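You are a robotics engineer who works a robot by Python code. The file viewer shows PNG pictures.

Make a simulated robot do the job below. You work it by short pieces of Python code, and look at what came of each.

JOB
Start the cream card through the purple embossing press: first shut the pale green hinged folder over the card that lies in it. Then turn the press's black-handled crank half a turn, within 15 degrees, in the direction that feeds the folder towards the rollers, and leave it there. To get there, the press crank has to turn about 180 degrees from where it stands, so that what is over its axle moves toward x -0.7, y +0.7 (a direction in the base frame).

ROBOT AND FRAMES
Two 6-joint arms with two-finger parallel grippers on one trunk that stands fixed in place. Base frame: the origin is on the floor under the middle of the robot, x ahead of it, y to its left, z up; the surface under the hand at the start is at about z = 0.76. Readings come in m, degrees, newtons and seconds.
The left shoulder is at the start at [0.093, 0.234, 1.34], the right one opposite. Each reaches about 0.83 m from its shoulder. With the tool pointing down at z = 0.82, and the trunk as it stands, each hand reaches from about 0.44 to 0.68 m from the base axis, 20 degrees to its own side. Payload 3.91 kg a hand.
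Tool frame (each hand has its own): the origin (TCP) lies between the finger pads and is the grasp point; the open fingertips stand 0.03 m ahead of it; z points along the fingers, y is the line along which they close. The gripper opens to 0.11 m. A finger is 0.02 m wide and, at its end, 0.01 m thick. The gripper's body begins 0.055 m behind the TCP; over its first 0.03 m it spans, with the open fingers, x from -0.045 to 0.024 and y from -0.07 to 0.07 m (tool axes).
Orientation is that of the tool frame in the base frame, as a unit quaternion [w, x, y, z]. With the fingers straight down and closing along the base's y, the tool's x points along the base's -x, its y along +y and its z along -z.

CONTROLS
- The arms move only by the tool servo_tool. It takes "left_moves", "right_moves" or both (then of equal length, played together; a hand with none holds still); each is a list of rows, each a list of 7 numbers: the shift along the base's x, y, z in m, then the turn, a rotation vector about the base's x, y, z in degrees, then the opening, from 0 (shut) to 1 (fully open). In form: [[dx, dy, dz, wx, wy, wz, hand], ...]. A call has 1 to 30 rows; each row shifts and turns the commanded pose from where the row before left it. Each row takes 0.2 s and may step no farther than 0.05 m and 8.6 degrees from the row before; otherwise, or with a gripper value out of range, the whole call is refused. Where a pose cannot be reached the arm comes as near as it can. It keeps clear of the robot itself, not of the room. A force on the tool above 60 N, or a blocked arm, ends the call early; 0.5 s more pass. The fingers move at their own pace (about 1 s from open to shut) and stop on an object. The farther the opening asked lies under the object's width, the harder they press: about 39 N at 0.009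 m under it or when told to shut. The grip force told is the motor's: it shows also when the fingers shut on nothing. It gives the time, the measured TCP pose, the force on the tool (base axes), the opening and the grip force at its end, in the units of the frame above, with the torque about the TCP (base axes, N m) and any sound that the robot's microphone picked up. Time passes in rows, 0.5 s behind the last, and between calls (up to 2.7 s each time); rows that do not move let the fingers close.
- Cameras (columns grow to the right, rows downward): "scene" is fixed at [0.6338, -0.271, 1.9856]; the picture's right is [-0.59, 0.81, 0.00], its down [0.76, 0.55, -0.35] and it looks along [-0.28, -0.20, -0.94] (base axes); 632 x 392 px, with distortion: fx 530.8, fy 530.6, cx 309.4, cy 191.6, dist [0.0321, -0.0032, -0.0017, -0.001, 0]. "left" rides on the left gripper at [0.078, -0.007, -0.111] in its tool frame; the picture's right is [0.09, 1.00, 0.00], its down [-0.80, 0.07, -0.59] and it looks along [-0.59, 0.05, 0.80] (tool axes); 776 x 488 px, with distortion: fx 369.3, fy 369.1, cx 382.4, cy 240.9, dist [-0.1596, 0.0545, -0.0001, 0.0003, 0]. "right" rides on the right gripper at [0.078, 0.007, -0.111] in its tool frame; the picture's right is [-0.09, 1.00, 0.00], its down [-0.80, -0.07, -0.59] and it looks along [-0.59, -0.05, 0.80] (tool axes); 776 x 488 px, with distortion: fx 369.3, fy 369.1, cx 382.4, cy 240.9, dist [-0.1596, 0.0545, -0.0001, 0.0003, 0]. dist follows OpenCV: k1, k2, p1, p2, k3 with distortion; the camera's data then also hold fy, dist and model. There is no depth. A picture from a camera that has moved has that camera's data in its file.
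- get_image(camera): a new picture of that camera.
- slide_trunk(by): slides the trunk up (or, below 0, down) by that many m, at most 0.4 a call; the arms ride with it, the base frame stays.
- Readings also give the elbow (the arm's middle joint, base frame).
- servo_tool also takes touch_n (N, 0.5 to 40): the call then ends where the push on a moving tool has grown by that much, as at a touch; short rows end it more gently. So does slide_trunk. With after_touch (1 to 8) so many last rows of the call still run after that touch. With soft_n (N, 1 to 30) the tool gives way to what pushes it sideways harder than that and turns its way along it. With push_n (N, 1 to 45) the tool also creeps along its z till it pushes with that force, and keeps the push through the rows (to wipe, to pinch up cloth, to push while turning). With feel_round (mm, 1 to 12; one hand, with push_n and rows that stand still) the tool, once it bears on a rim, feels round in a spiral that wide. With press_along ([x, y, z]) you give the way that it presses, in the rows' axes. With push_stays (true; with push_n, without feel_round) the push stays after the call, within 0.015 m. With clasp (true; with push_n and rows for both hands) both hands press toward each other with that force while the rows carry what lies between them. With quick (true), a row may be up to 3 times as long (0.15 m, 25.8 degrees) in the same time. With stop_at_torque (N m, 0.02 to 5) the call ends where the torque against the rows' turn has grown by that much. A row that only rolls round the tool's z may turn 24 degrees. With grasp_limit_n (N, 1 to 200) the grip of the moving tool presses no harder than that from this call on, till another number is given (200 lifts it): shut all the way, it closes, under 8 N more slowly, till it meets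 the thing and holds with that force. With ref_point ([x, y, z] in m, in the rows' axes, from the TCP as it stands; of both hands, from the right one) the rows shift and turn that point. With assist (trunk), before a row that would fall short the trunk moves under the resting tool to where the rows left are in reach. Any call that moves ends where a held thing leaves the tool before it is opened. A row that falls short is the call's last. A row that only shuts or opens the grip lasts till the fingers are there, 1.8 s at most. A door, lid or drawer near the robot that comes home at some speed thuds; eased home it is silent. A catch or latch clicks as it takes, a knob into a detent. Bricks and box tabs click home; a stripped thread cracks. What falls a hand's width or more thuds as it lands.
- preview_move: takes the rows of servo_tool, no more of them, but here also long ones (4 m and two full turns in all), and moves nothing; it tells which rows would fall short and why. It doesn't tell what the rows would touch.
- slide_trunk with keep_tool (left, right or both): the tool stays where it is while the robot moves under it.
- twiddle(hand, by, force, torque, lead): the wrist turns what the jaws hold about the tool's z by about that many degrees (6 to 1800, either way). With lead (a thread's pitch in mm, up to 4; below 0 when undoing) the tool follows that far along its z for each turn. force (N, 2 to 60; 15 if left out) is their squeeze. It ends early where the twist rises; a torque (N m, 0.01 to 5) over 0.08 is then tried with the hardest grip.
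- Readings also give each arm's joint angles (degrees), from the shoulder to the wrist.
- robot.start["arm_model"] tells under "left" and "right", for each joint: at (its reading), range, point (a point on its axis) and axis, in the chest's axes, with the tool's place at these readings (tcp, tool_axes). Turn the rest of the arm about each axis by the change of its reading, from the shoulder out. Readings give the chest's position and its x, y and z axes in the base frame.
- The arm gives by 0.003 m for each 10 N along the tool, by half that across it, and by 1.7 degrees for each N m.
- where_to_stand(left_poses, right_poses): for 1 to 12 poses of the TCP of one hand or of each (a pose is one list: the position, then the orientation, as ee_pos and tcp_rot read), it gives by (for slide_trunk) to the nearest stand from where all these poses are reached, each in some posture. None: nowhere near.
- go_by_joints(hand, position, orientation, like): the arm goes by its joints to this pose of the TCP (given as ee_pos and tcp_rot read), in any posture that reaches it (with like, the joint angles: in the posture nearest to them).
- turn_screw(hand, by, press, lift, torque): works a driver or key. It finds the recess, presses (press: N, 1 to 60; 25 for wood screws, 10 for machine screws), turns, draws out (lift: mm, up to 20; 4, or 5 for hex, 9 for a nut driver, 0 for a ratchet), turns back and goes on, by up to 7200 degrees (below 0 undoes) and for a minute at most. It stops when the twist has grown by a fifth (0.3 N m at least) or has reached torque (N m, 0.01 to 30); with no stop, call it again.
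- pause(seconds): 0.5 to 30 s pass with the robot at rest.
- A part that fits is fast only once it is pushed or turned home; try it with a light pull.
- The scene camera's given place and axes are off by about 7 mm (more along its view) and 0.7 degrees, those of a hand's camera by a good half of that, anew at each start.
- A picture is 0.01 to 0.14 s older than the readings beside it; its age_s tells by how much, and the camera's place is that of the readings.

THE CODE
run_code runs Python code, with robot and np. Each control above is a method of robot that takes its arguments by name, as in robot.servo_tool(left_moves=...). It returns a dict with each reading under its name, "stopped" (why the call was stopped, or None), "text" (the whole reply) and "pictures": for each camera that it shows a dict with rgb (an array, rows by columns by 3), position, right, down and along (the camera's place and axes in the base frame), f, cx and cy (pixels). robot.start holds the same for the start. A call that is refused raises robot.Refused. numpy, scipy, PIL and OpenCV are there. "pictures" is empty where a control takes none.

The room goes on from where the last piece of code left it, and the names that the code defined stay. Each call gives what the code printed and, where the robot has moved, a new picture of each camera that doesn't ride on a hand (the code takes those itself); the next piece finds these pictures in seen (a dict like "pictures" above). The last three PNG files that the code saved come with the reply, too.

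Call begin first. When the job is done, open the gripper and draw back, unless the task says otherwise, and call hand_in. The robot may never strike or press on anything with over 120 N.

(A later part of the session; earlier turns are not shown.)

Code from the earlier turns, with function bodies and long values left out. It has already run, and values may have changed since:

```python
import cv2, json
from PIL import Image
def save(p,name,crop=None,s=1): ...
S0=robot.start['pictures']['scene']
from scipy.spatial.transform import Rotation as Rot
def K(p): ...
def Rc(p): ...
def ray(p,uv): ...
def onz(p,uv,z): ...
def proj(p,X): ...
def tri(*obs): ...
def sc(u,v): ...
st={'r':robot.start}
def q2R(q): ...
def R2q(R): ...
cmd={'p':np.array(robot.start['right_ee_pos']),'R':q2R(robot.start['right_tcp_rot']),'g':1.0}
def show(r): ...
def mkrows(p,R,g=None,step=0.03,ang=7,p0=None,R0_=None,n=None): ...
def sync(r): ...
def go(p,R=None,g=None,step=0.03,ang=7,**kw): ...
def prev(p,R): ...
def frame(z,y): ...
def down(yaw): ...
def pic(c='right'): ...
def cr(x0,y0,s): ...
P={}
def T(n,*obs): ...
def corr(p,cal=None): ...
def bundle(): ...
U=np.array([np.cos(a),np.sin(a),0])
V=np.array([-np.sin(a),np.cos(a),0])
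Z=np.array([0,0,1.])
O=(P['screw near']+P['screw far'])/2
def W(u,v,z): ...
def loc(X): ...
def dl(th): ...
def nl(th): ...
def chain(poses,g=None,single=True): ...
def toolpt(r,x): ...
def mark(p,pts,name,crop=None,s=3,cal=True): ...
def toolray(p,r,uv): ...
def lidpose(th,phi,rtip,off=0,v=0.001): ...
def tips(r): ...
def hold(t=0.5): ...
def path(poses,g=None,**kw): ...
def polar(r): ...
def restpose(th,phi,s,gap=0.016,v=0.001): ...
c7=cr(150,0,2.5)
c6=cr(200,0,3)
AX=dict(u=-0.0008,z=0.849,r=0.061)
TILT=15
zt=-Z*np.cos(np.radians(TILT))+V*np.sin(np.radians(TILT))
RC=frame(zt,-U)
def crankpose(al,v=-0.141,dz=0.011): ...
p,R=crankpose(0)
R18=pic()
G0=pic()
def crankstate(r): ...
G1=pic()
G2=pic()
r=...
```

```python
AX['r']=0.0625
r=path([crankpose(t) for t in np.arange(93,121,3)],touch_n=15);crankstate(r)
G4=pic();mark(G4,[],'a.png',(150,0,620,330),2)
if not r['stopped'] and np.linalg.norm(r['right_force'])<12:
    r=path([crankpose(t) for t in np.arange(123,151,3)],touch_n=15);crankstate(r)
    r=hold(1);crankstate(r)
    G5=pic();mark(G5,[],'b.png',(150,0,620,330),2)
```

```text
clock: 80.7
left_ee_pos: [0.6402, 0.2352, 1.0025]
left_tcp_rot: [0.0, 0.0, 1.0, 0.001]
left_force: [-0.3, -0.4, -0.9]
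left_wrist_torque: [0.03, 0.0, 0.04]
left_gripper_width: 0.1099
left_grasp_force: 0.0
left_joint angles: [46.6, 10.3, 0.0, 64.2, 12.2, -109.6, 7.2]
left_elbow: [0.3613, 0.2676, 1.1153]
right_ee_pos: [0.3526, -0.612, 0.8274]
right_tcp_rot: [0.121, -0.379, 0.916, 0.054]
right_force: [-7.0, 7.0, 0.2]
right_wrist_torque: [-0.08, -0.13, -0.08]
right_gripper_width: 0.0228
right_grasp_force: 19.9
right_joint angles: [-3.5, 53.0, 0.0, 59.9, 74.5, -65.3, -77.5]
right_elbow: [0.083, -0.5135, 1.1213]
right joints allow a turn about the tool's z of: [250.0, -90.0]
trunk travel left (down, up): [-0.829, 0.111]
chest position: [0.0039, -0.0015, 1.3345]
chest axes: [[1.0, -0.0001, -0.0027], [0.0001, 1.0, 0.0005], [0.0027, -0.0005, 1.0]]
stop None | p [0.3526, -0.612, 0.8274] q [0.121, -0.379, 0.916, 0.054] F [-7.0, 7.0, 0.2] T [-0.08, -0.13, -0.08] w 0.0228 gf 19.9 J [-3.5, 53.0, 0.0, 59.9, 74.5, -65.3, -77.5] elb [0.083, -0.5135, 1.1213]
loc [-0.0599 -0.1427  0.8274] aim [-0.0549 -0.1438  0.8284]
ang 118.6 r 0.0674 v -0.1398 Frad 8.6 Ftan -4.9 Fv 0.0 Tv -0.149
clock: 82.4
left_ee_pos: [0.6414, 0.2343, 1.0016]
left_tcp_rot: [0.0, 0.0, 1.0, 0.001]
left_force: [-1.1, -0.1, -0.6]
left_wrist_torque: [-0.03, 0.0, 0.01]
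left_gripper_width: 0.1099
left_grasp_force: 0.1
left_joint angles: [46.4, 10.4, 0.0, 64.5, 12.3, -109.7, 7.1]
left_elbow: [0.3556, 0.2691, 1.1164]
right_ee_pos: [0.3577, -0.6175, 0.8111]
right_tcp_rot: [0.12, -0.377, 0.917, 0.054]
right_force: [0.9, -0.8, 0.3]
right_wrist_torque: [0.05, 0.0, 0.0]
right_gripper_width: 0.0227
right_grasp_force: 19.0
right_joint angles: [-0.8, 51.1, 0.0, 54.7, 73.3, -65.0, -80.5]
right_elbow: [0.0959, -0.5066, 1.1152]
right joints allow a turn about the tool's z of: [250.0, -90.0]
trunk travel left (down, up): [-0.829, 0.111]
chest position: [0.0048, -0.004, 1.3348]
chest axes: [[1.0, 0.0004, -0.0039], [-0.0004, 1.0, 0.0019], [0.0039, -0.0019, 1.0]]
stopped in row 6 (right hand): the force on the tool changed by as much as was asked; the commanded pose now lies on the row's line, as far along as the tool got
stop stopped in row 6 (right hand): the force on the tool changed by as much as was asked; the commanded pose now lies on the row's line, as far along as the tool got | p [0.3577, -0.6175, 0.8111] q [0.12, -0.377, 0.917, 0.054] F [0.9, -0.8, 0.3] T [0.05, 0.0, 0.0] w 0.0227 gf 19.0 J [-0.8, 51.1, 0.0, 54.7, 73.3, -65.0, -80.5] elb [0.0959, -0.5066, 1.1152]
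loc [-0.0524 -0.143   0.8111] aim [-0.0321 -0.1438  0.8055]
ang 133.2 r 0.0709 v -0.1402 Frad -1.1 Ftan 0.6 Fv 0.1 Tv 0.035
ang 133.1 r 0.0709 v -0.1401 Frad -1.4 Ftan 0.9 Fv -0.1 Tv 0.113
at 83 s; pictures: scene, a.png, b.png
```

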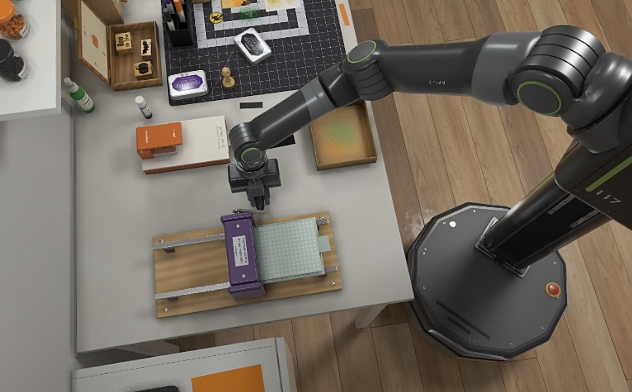

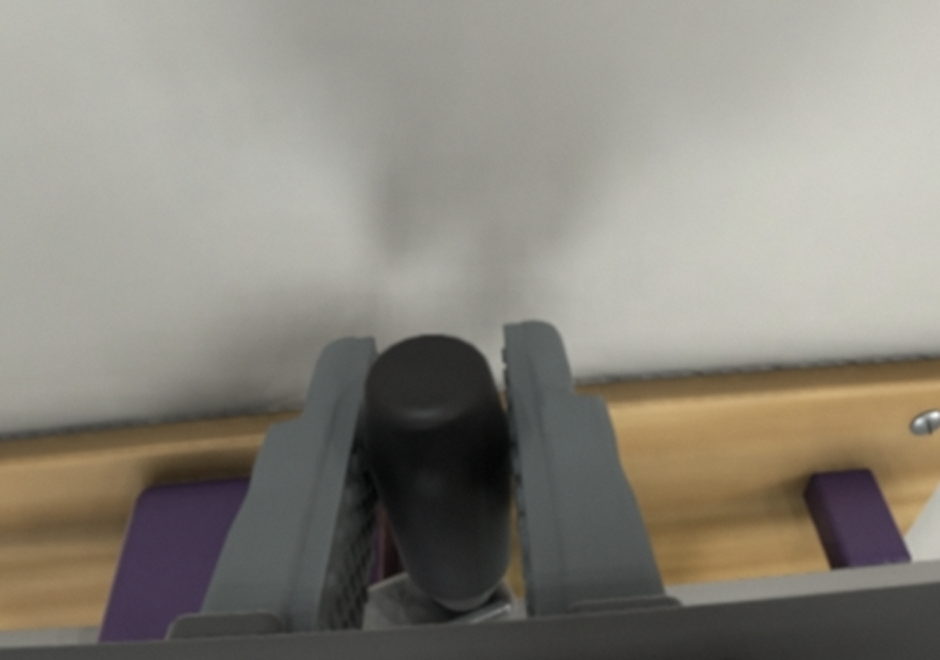

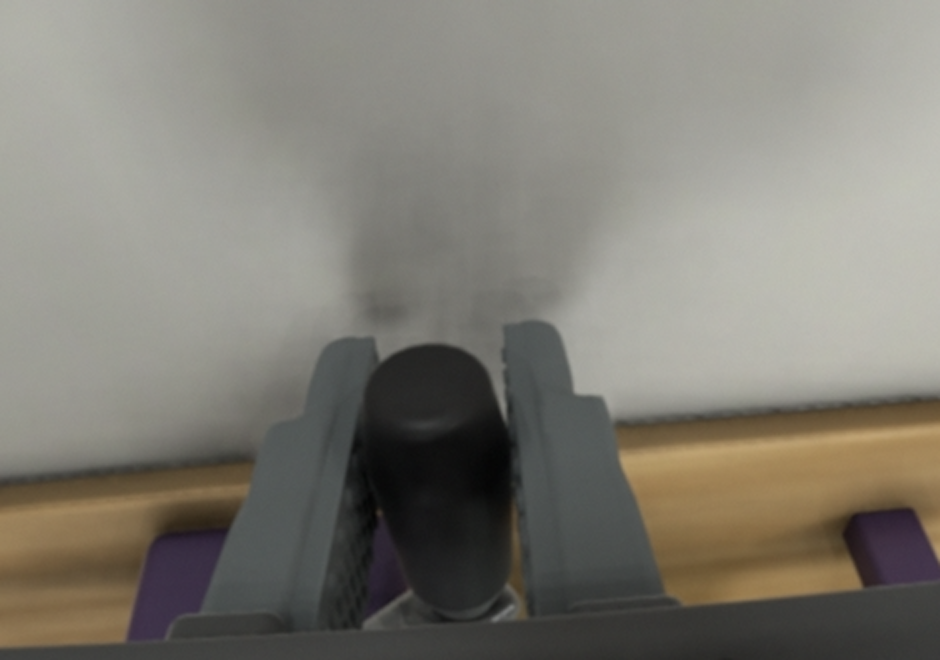

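```python
sync(st['r'])
r=go(cmd['p'],g=0.4);r=hold(1);show(r)
r=go(cmd['p']-0.035*zt,step=0.007,touch_n=5);r=hold(1)
G6=pic()
def handlepts(al,rr=None):
    t=np.radians(al);rr=rr or AX['r']
    return [W(AX['u']-rr*np.sin(t),v,AX['z']+rr*np.cos(t)) for v in(-0.166,-0.106)]
mark(G6,[W(AX['u'],-0.106,AX['z'])]+sum([handlepts(a) for a in (115,125,135)],[]),'b.png',(150,0,620,330),2.5)
```

```text
stop None | p [0.3567, -0.6171, 0.8116] q [0.12, -0.378, 0.916, 0.052] F [0.1, -0.2, -0.8] T [0.01, 0.02, 0.01] w 0.0434 gf 0.1 J [-1.1, 51.3, 0.0, 55.3, 73.2, -64.8, -80.2] elb [0.0937, -0.5088, 1.1161]
stop None | p [0.3565, -0.6169, 0.8118] q [0.12, -0.378, 0.916, 0.051] F [-0.3, 0.9, 0.0] T [0.01, 0.01, 0.01] w 0.0434 gf 0.1 J [-1.1, 51.3, 0.0, 55.3, 73.2, -64.8, -80.1] elb [0.0937, -0.5088, 1.1161]
stop None | p [0.349, -0.6246, 0.8464] q [0.12, -0.378, 0.916, 0.051] F [-0.1, -0.9, 0.9] T [0.01, 0.02, -0.04] w 0.0434 gf 0.0 J [-5.1, 56.0, 0.0, 62.3, 76.8, -66.0, -76.1] elb [0.0734, -0.5269, 1.1415]
at 88 s; pictures: scene, b.png
```

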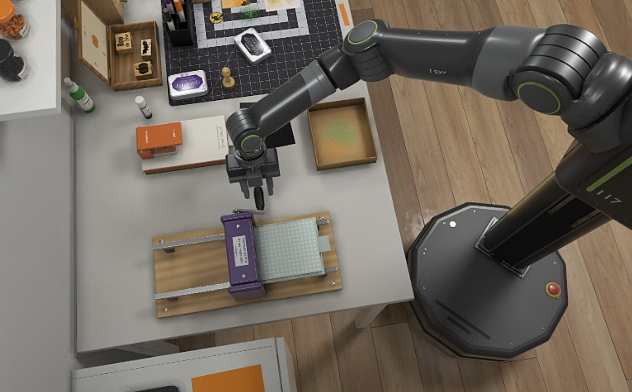

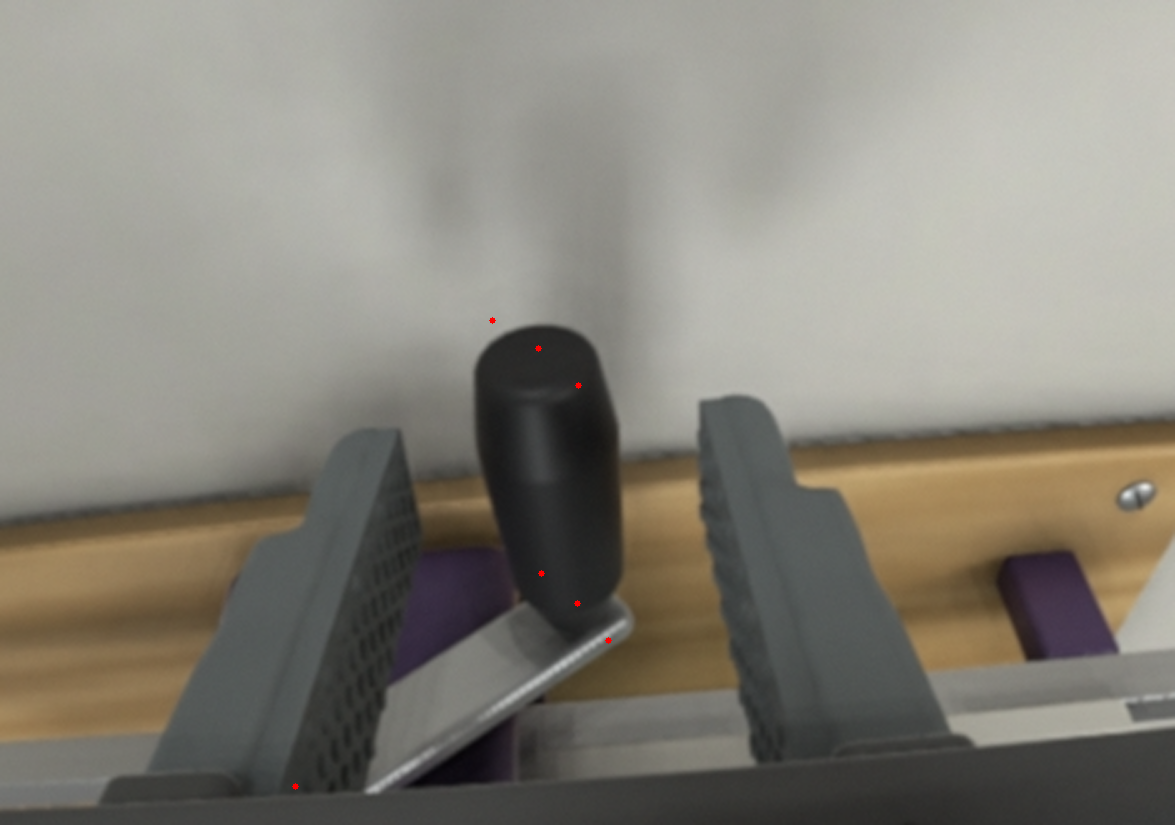

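```python
AX['r']=0.062
def crankpose2(al,roll,v=-0.141,dz=0.013):
    t=np.radians(al);c=W(AX['u']-AX['r']*np.sin(t),v,AX['z']+AX['r']*np.cos(t))
    R=Rot.from_rotvec(-V*np.radians(roll))*RC
    return c-dz*R.apply([0,0,1]),R
r0=-40
poses=[crankpose2(124,r0,dz=0.04),crankpose2(124,r0)]+[crankpose2(t,r0+t-124) for t in np.arange(128,183,4)]
print(robot.preview_move(right_moves=chain(poses))['text'])
for p,R in poses[1::3]+poses[-1:]:
    pts=np.array([p+R.apply([x,y,0.027]) for x in(-.01,.012) for y in(-.03,.03)])
    body=np.array([loc(p+R.apply([x,y,z])) for x in(-.045,.024) for y in(-.07,.07) for z in (-.055,-.085)])
    print('tip zmin (open)',pts[:,2].min(),'body vmax',body[:,1].max(),'zmin',body[:,2].min(),'cam',loc(p+R.apply([.078,.007,-.111])))
print(onz(corr(G6),c7(250,600),0.768))
```

```text
right hand would fall short: row 1, 2, 3, 4, 5, 6, 7, 8 (row 1: the arm is stretched; short by 0.013 m and 18.0 degrees; another posture of the arm reaches the last pose; with assist the robot looks for a place from which the rows are in reach)
tip zmin (open) 0.7823080194352139 body vmax -0.11513303288396319 zmin 0.8148925655113581 cam [ 0.0065 -0.2484  0.8951]
tip zmin (open) 0.7756344352962842 body vmax -0.11513303288396329 zmin 0.8240479633731174 cam [-0.0033 -0.2484  0.8956]
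tip zmin (open) 0.7721672783819454 body vmax -0.11513303288396318 zmin 0.8342938849686274 cam [-0.0129 -0.2484  0.8941]
tip zmin (open) 0.7720580800866189 body vmax -0.11513303288396326 zmin 0.8451825343587779 cam [-0.022  -0.2484  0.8906]
tip zmin (open) 0.7669612268421978 body vmax -0.11513303288396325 zmin 0.8367537911812729 cam [-0.0302 -0.2484  0.8852]
tip zmin (open) 0.7627462603436438 body vmax -0.11513303288396332 zmin 0.8248728669303258 cam [-0.035  -0.2484  0.8808]
[ 0.4802 -0.6255  0.768 ]
at 88 s; pictures: scene
```

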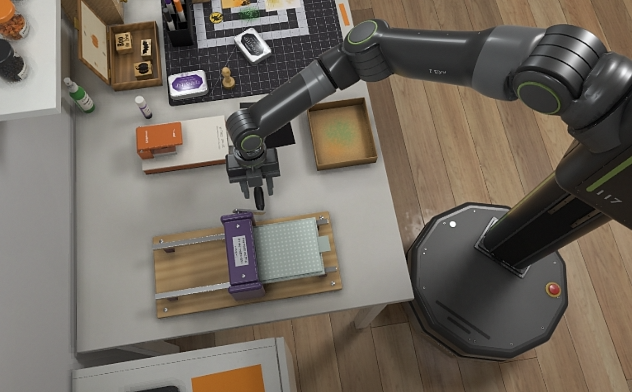

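```python
for r0 in (-18,-14,-10):
    poses=[crankpose2(124,r0,dz=0.04),crankpose2(124,r0)]+[crankpose2(t,r0+t-124) for t in np.arange(128,157,4)]
    print(r0,robot.preview_move(right_moves=chain(poses))['text'])
for r0 in (-14,-10,-6):
    poses=[crankpose2(156,r0)]+[crankpose2(t,r0+t-156) for t in np.arange(160,183,4)]
    print(r0,robot.preview_move(right_moves=chain(poses))['text'])
```

```text
-18 every row is in reach
-14 every row is in reach
-10 every row is in reach
-14 right hand would fall short: row 1 (row 1: the arm is stretched; short by 0.006 m and 1.0 degrees; another posture of the arm reaches the last pose; with assist the robot looks for a place from which the rows are in reach)
-10 every row is in reach
-6 every row is in reach
at 88 s; pictures: scene
```

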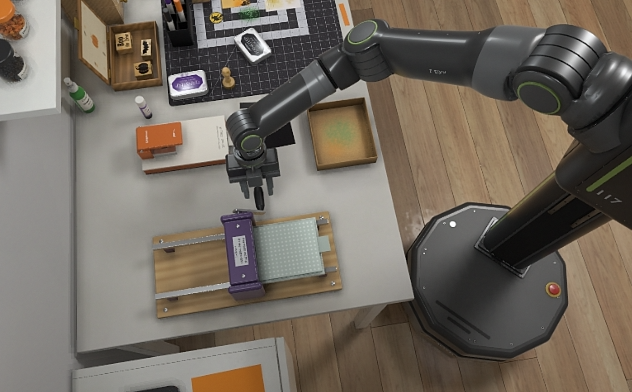

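```python
r=hold(0.5);sync(r)
p,R=crankpose2(124,-14,dz=0.038);r=go(p,R,step=0.005,ang=4)
p,R=crankpose2(124,-14);r=go(p,R,step=0.005,touch_n=4)
r=hold(0.5);print(loc(r['right_ee_pos']),loc(p))
G7=pic();mark(G7,handlepts(124),'a.png',(150,0,620,330),2)
r=go(cmd['p'],g=0.0,grasp_limit_n=18);r=hold(1);show(r);crankstate(r)
if np.linalg.norm(r['right_force'])<8:
    r=path([crankpose2(t,-14+t-124) for t in np.arange(126,159,2)],touch_n=14);crankstate(r)
    r=hold(1);crankstate(r)
G8=pic();mark(G8,handlepts(158),'b.png',(150,0,620,330),2)
```

```text
stop None | p [0.3595, -0.629, 0.8486] q [0.073, -0.362, 0.915, 0.162] F [-0.4, 0.5, 0.2] T [-0.01, -0.02, -0.02] w 0.0434 gf 0.1 J [9.7, 53.8, 0.0, 41.4, 74.5, -83.2, -84.7] elb [0.1478, -0.5174, 1.1377]
stop None | p [0.3613, -0.6206, 0.8258] q [0.073, -0.364, 0.914, 0.163] F [0.6, 0.7, 0.2] T [-0.04, 0.04, 0.06] w 0.0434 gf 0.1 J [11.3, 51.1, 0.0, 37.6, 72.2, -81.0, -86.8] elb [0.1577, -0.5058, 1.1233]
[-0.0479 -0.143   0.826 ] [-0.0492 -0.1444  0.8265]
stop None | p [0.3584, -0.6208, 0.8248] q [0.072, -0.364, 0.914, 0.162] F [0.0, -0.8, 0.7] T [0.0, -0.01, 0.02] w 0.0227 gf 15.4 J [11.3, 51.1, 0.0, 37.5, 72.1, -81.0, -86.9] elb [0.1577, -0.5058, 1.1233]
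stop None | p [0.3584, -0.6208, 0.8247] q [0.072, -0.364, 0.914, 0.162] F [-0.8, -1.1, 1.5] T [-0.09, -0.05, 0.0] w 0.0226 gf 15.6 J [11.3, 51.1, 0.0, 37.5, 72.1, -81.0, -86.9] elb [0.1577, -0.5058, 1.1233]
ang 124.0 r 0.0619 v -0.1420 Frad -1.0 Ftan -1.1 Fv -1.3 Tv -0.099
stop None | p [0.3745, -0.6347, 0.802] q [0.185, -0.396, 0.893, -0.11] F [-4.7, 0.3, 0.0] T [-0.05, -0.05, 0.04] w 0.0227 gf 15.4 J [-7.0, 49.3, 0.0, 62.0, 66.6, -42.5, -79.1] elb [0.0621, -0.4999, 1.1056]
loc [-0.0284 -0.1434  0.802 ] aim [-0.0283 -0.1444  0.8033]
ang 157.2 r 0.0618 v -0.1405 Frad 1.4 Ftan -3.3 Fv -3.1 Tv -0.071
ang 157.3 r 0.0618 v -0.1405 Frad 0.9 Ftan -3.2 Fv -3.0 Tv -0.099
at 100 s; pictures: scene, a.png, b.png
```

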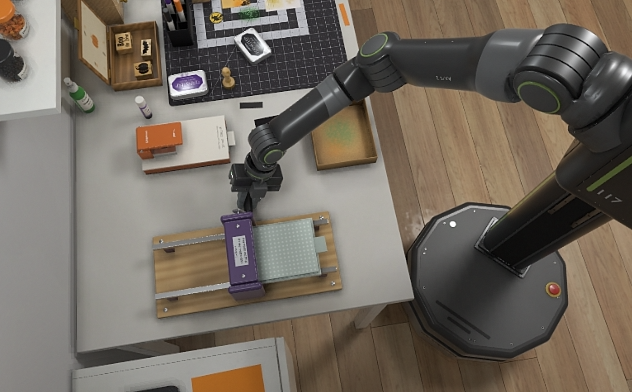

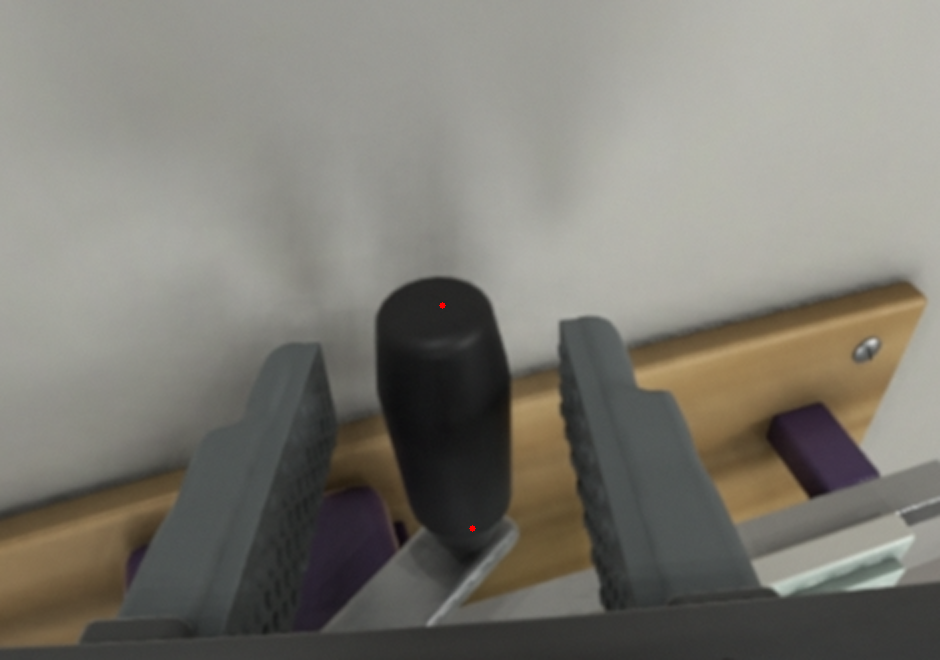

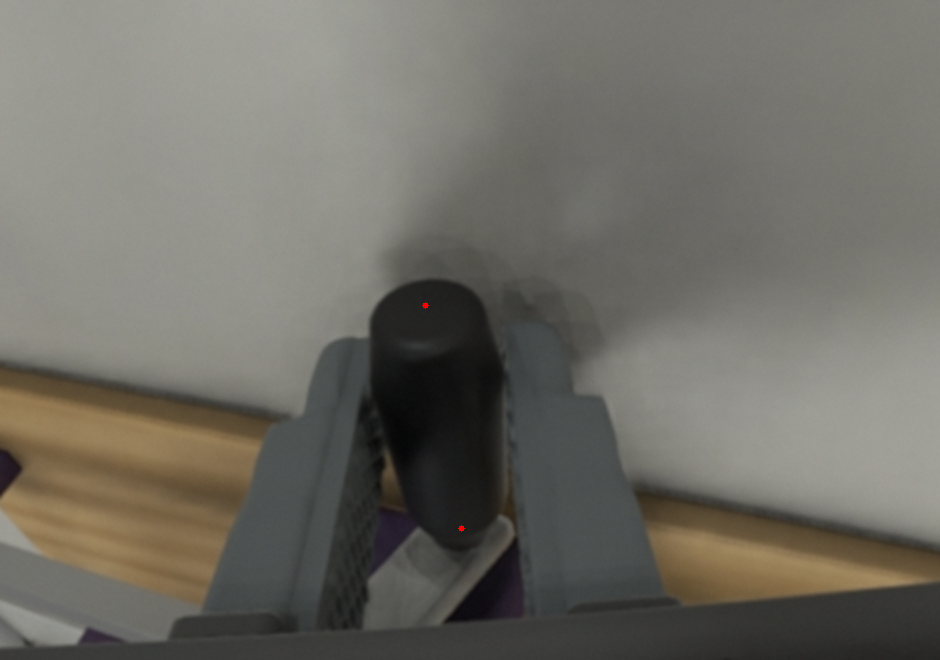

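```python
r=go(cmd['p'],g=0.31);r=hold(1)
r=path([crankpose2(157,ro,dz=0.015) for ro in np.linspace(17,-9,10)],touch_n=5)
r=hold(0.5)
r=go(cmd['p'],g=0.0,grasp_limit_n=18);r=hold(1);show(r);crankstate(r)
G9=pic();mark(G9,handlepts(157),'a.png',(150,0,620,330),2)
if np.linalg.norm(r['right_force'])<8:
    r=path([crankpose2(t,-9+t-157,dz=0.015) for t in np.arange(159,182,2)],touch_n=12);crankstate(r)
    r=hold(1);crankstate(r)
G10=pic();mark(G10,handlepts(180),'b.png',(150,0,620,330),2)
```

```text
stop None | p [0.3762, -0.6347, 0.8029] q [0.184, -0.395, 0.893, -0.11] F [0.0, -0.3, -0.9] T [0.02, 0.03, 0.0] w 0.0336 gf 0.0 J [-7.0, 49.2, 0.0, 62.0, 66.6, -42.3, -79.1] elb [0.0621, -0.4999, 1.1056]
stop None | p [0.3807, -0.6402, 0.8046] q [0.09, -0.37, 0.916, 0.123] F [-0.3, -0.4, -0.4] T [0.0, 0.02, 0.0] w 0.0336 gf 0.0 J [20.6, 49.1, 0.0, 20.0, 69.1, -73.5, -98.2] elb [0.2058, -0.4933, 1.1325]
loc [-0.0201 -0.1429  0.8046] aim [-0.0228 -0.1449  0.8062]
stop None | p [0.3792, -0.6401, 0.8048] q [0.089, -0.37, 0.916, 0.123] F [0.6, -1.7, -0.5] T [0.06, 0.06, -0.05] w 0.0225 gf 15.8 J [20.3, 49.1, 0.0, 20.6, 69.1, -73.6, -97.8] elb [0.2031, -0.4916, 1.1297]
stop None | p [0.3792, -0.6401, 0.8048] q [0.089, -0.37, 0.916, 0.123] F [1.1, -2.3, 0.4] T [0.06, 0.04, -0.01] w 0.0225 gf 15.4 J [20.3, 49.1, 0.0, 20.6, 69.1, -73.6, -97.8] elb [0.2031, -0.4916, 1.1297]
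ang 158.0 r 0.0590 v -0.1411 Frad -1.3 Ftan 2.1 Fv -0.9 Tv 0.071
stop None | p [0.392, -0.653, 0.8018] q [0.17, -0.395, 0.9, -0.069] F [-1.0, 3.5, 1.8] T [0.0, -0.05, 0.01] w 0.0227 gf 15.2 J [1.8, 49.4, 0.0, 49.2, 71.6, -49.2, -88.2] elb [0.1087, -0.5013, 1.1058]
loc [-0.003  -0.144   0.8018] aim [-0.0035 -0.1449  0.801 ]
ang 180.5 r 0.0575 v -0.1412 Frad -1.8 Ftan -3.2 Fv 1.8 Tv -0.035
ang 180.6 r 0.0576 v -0.1412 Frad -1.3 Ftan -2.7 Fv 2.1 Tv -0.021
at 112 s; pictures: scene, a.png, b.png
```

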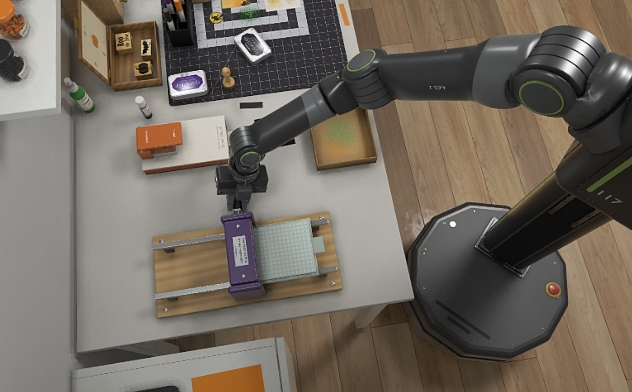

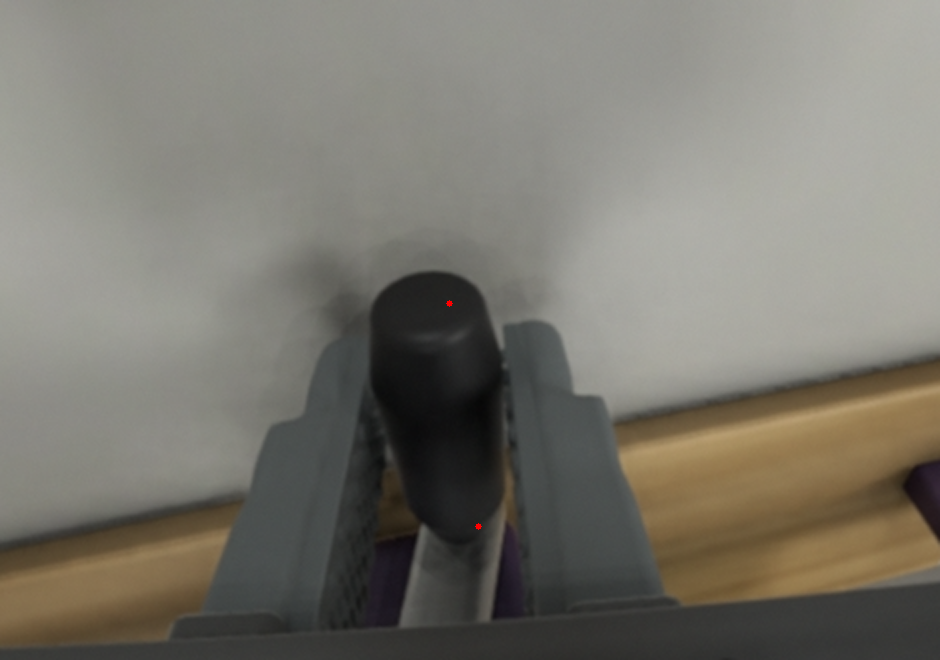

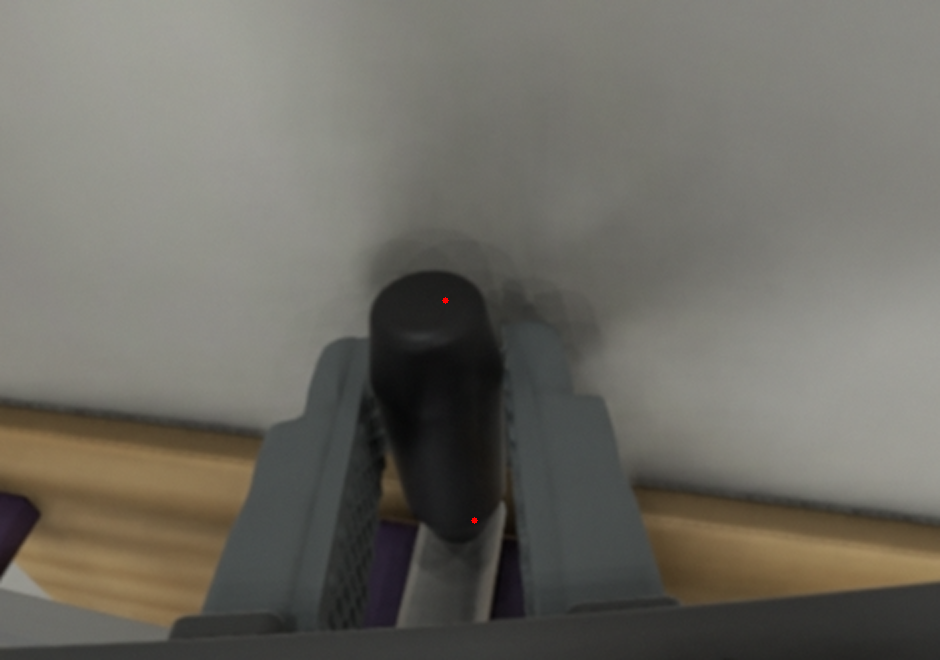

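```python
r=go(cmd['p'],g=0.32);r=hold(1);show(r)
r=go(cmd['p']-0.04*cmd['R'].apply([0,0,1]),step=0.006,touch_n=5)
r=go(W(0,-0.175,0.90),RC,g=0.6,step=0.015,ang=4,touch_n=5)
r=hold(1)
E1=pic();mark(E1,handlepts(180)+[W(AX['u'],-0.106,AX['z'])],'a.png',(150,0,620,330),2.5)
r=go(W(0,-0.175,0.985),RC,g=1.0,step=0.02);r=hold(1)
E2=pic();mark(E2,handlepts(180)+[W(AX['u'],-0.106,AX['z'])]+[P[n] for n in ('screw near','screw far','bscrew1','board c1')],'b.png',(100,0,660,330),2.2)
```

```text
stop None | p [0.3918, -0.6547, 0.8004] q [0.171, -0.394, 0.9, -0.069] F [0.7, 0.2, 0.1] T [-0.01, -0.01, -0.01] w 0.0356 gf 0.0 J [1.6, 49.4, 0.0, 49.3, 71.6, -49.2, -88.2] elb [0.1049, -0.5007, 1.1062]
stop None | p [0.392, -0.6546, 0.8004] q [0.17, -0.395, 0.9, -0.068] F [-0.9, 0.3, -0.2] T [0.02, -0.01, 0.0] w 0.0356 gf 0.1 J [1.6, 49.4, 0.0, 49.3, 71.7, -49.2, -88.2] elb [0.1104, -0.5012, 1.107]
clock: 116.4
left_ee_pos: [0.6398, 0.2334, 1.0023]
left_tcp_rot: [0.0, 0.0, 1.0, 0.001]
left_force: [0.3, -0.5, -0.8]
left_wrist_torque: [-0.02, -0.03, 0.03]
left_gripper_width: 0.1099
left_grasp_force: 0.1
left_joint angles: [46.4, 10.4, 0.0, 64.5, 12.3, -109.7, 7.1]
left_elbow: [0.36, 0.2668, 1.1146]
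right_ee_pos: [0.3806, -0.6541, 0.8373]
right_tcp_rot: [0.171, -0.395, 0.9, -0.068]
right_force: [0.3, 0.4, -0.8]
right_wrist_torque: [0.02, -0.03, 0.01]
right_gripper_width: 0.0356
right_grasp_force: 0.0
right_joint angles: [-4.9, 54.4, 0.0, 60.7, 72.9, -50.7, -80.3]
right_elbow: [0.0744, -0.519, 1.1335]
right joints allow a turn about the tool's z of: [250.0, -90.0]
trunk travel left (down, up): [-0.829, 0.111]
chest position: [0.0051, -0.0017, 1.3344]
chest axes: [[1.0, 0.0, -0.0035], [0.0, 1.0, 0.0018], [0.0035, -0.0018, 1.0]]
stop None | p [0.3806, -0.6541, 0.8373] q [0.171, -0.395, 0.9, -0.068] F [0.3, 0.4, -0.8] T [0.02, -0.03, 0.01] w 0.0356 gf 0.0 J [-4.9, 54.4, 0.0, 60.7, 72.9, -50.7, -80.3] elb [0.0744, -0.519, 1.1335]
stop None | p [0.37, -0.6779, 0.9005] q [0.119, -0.383, 0.915, 0.051] F [0.2, 0.7, -0.2] T [-0.05, -0.02, -0.01] w 0.0654 gf 0.1 J [2.0, 61.8, 0.0, 52.7, 81.1, -72.3, -82.8] elb [0.1077, -0.5437, 1.1706]
clock: 122.7
left_ee_pos: [0.6399, 0.2333, 1.0022]
left_tcp_rot: [0.0, 0.0, 1.0, 0.001]
left_force: [-0.5, -0.9, -0.4]
left_wrist_torque: [-0.04, 0.03, 0.02]
left_gripper_width: 0.1099
left_grasp_force: 0.0
left_joint angles: [46.4, 10.4, 0.0, 64.5, 12.3, -109.7, 7.1]
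left_elbow: [0.36, 0.2668, 1.1146]
right_ee_pos: [0.3688, -0.675, 0.9847]
right_tcp_rot: [0.118, -0.383, 0.915, 0.052]
right_force: [-0.2, -0.7, 0.2]
right_wrist_torque: [-0.01, -0.03, -0.02]
right_gripper_width: 0.1098
right_grasp_force: 0.1
right_joint angles: [-4.7, 73.1, 0.0, 65.3, 91.1, -74.3, -74.0]
right_elbow: [0.0849, -0.5665, 1.2306]
right joints allow a turn about the tool's z of: [240.0, -90.0]
trunk travel left (down, up): [-0.829, 0.111]
chest position: [0.0054, -0.0021, 1.3344]
chest axes: [[1.0, 0.0, -0.0037], [0.0, 1.0, 0.0021], [0.0037, -0.0021, 1.0]]
stop None | p [0.3688, -0.675, 0.9847] q [0.118, -0.383, 0.915, 0.052] F [-0.2, -0.7, 0.2] T [-0.01, -0.03, -0.02] w 0.1098 gf 0.1 J [-4.7, 73.1, 0.0, 65.3, 91.1, -74.3, -74.0] elb [0.0849, -0.5665, 1.2306]
at 124 s; pictures: scene, a.png, b.png
```

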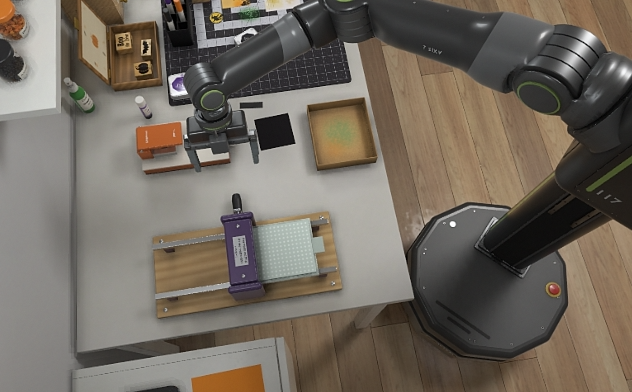

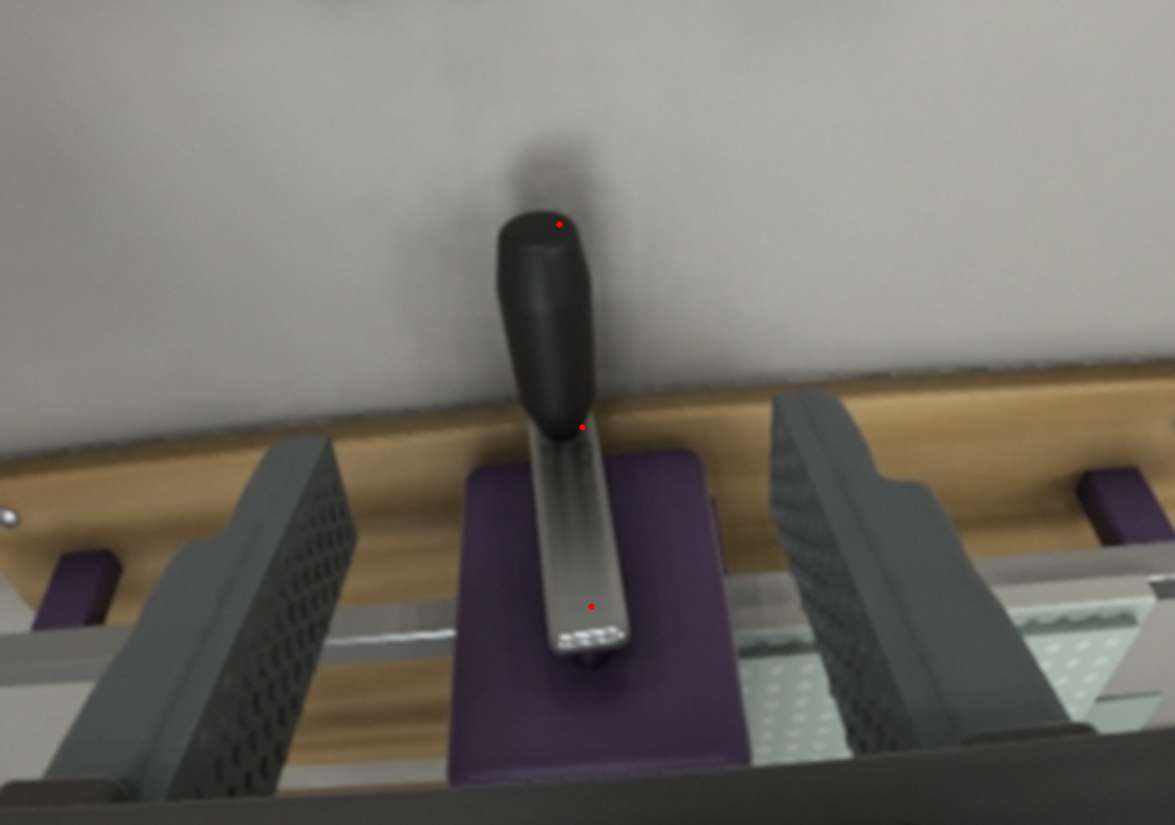

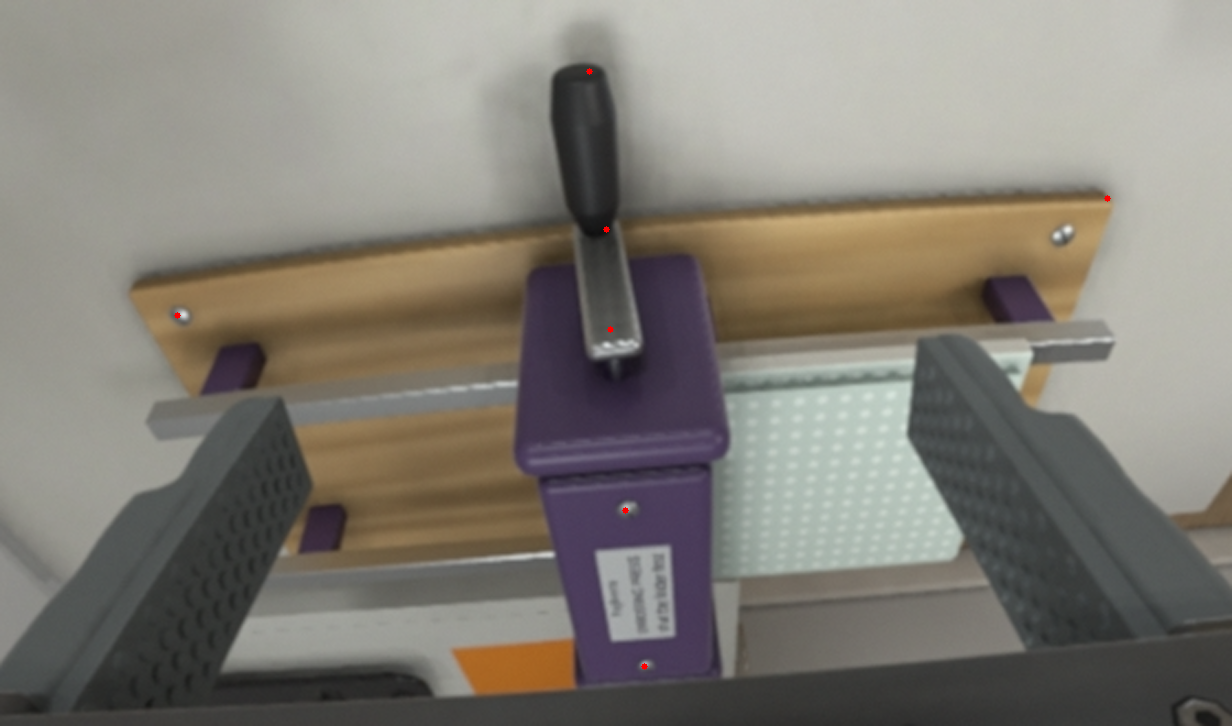

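```python
def onv(p,uv,v):
    o,d=ray(corr(p),uv);t=(v-(o-O)@V)/(d@V);return loc(o+t*d)
def ang(x): return np.degrees(np.arctan2(-(x[0]-AX['u']),x[2]-AX['z']))%360
x0=onv(R18,c6(503,493),-0.1655);x1=onv(E1,c7(541,231),-0.1655)
print(x0,ang(x0),x1,ang(x1),(ang(x1)-ang(x0))%360)
r=go([0.3236,-0.52,1.095],down(20))
r=hold(1)
S1=pic('scene')
Image.fromarray(cv2.resize(np.vstack([S0['rgb'][:340,40:420],S1['rgb'][:340,40:420]]),None,fx=2,fy=2,interpolation=cv2.INTER_CUBIC)).save('a.png')
E3=pic();save(E3,'b.png',s=1.5)
```

```text
[-0.0006 -0.1655  0.913 ] 359.8405505135116 [ 0.0033 -0.1655  0.7883] 183.90753821972626 184.0669877062147
clock: 125.3
left_ee_pos: [0.6405, 0.2333, 1.0028]
left_tcp_rot: [0.0, 0.0, 1.0, 0.002]
left_force: [-0.3, -0.4, 0.7]
left_wrist_torque: [0.05, 0.01, -0.01]
left_gripper_width: 0.1099
left_grasp_force: 0.0
left_joint angles: [46.3, 10.3, 0.0, 64.6, 12.2, -109.7, 7.2]
left_elbow: [0.3603, 0.2666, 1.115]
right_ee_pos: [0.3411, -0.5773, 1.0519]
right_tcp_rot: [0.043, -0.247, 0.968, 0.014]
right_force: [-0.2, 0.0, 0.0]
right_wrist_torque: [0.0, 0.04, 0.03]
right_gripper_width: 0.1098
right_grasp_force: 0.1
right_joint angles: [-38.7, 107.9, 0.0, 100.6, 107.0, -44.8, -29.2]
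right_elbow: [0.0978, -0.5678, 1.4303]
right hand out of reach, approached as far as the arm can: row 5 (row 5: the arm can't take that pose from this posture; short by 0.015 m and 2.0 degrees)
right joints allow a turn about the tool's z of: [200.0, -140.0]
trunk travel left (down, up): [-0.829, 0.111]
chest position: [0.0041, -0.0035, 1.3349]
chest axes: [[1.0, 0.0001, -0.0035], [0.0, 1.0, 0.0025], [0.0035, -0.0025, 1.0]]
stop None | p [0.3411, -0.5773, 1.0519] q [0.043, -0.247, 0.968, 0.014] F [-0.2, 0.0, 0.0] T [0.0, 0.04, 0.03] w 0.1098 gf 0.1 J [-38.7, 107.9, 0.0, 100.6, 107.0, -44.8, -29.2] elb [0.0978, -0.5678, 1.4303]
at 126 s; pictures: scene, a.png, b.png
```

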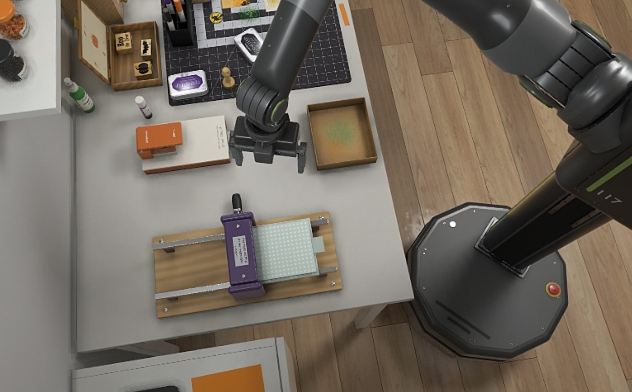

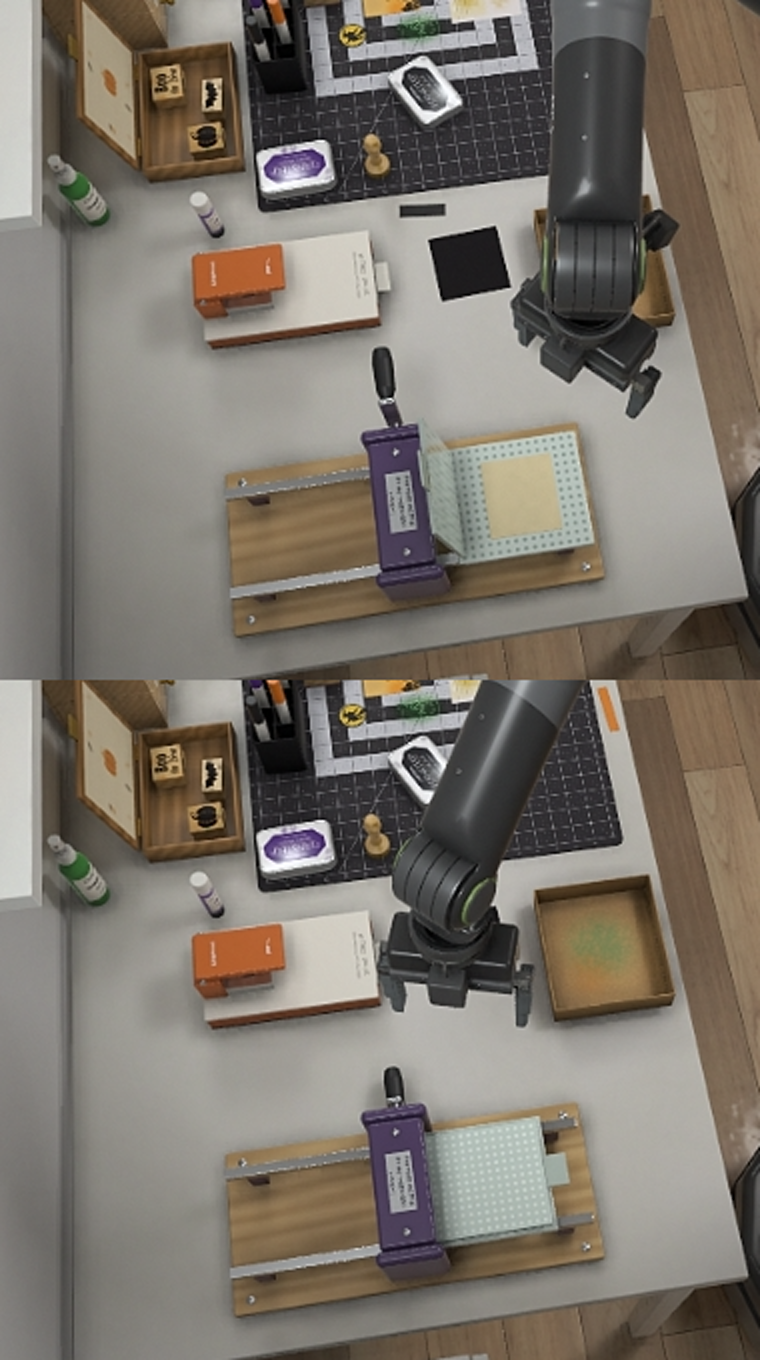

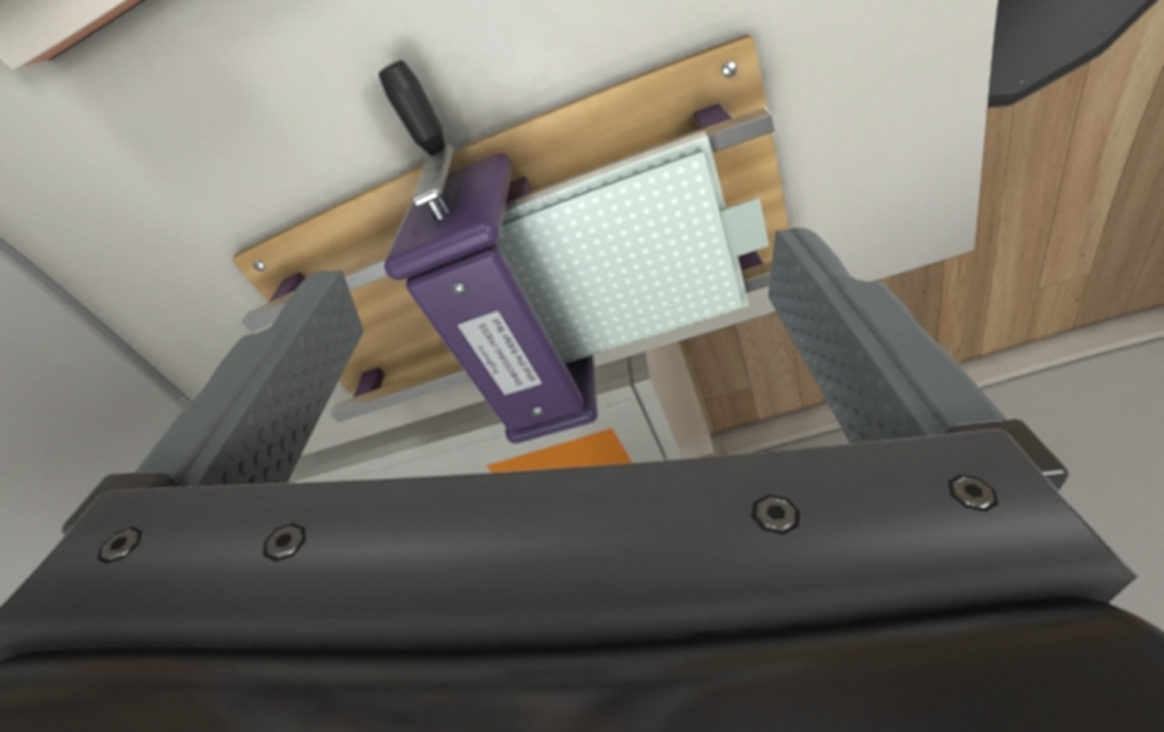

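Request:
hand_in()

```text
Handed in.
```

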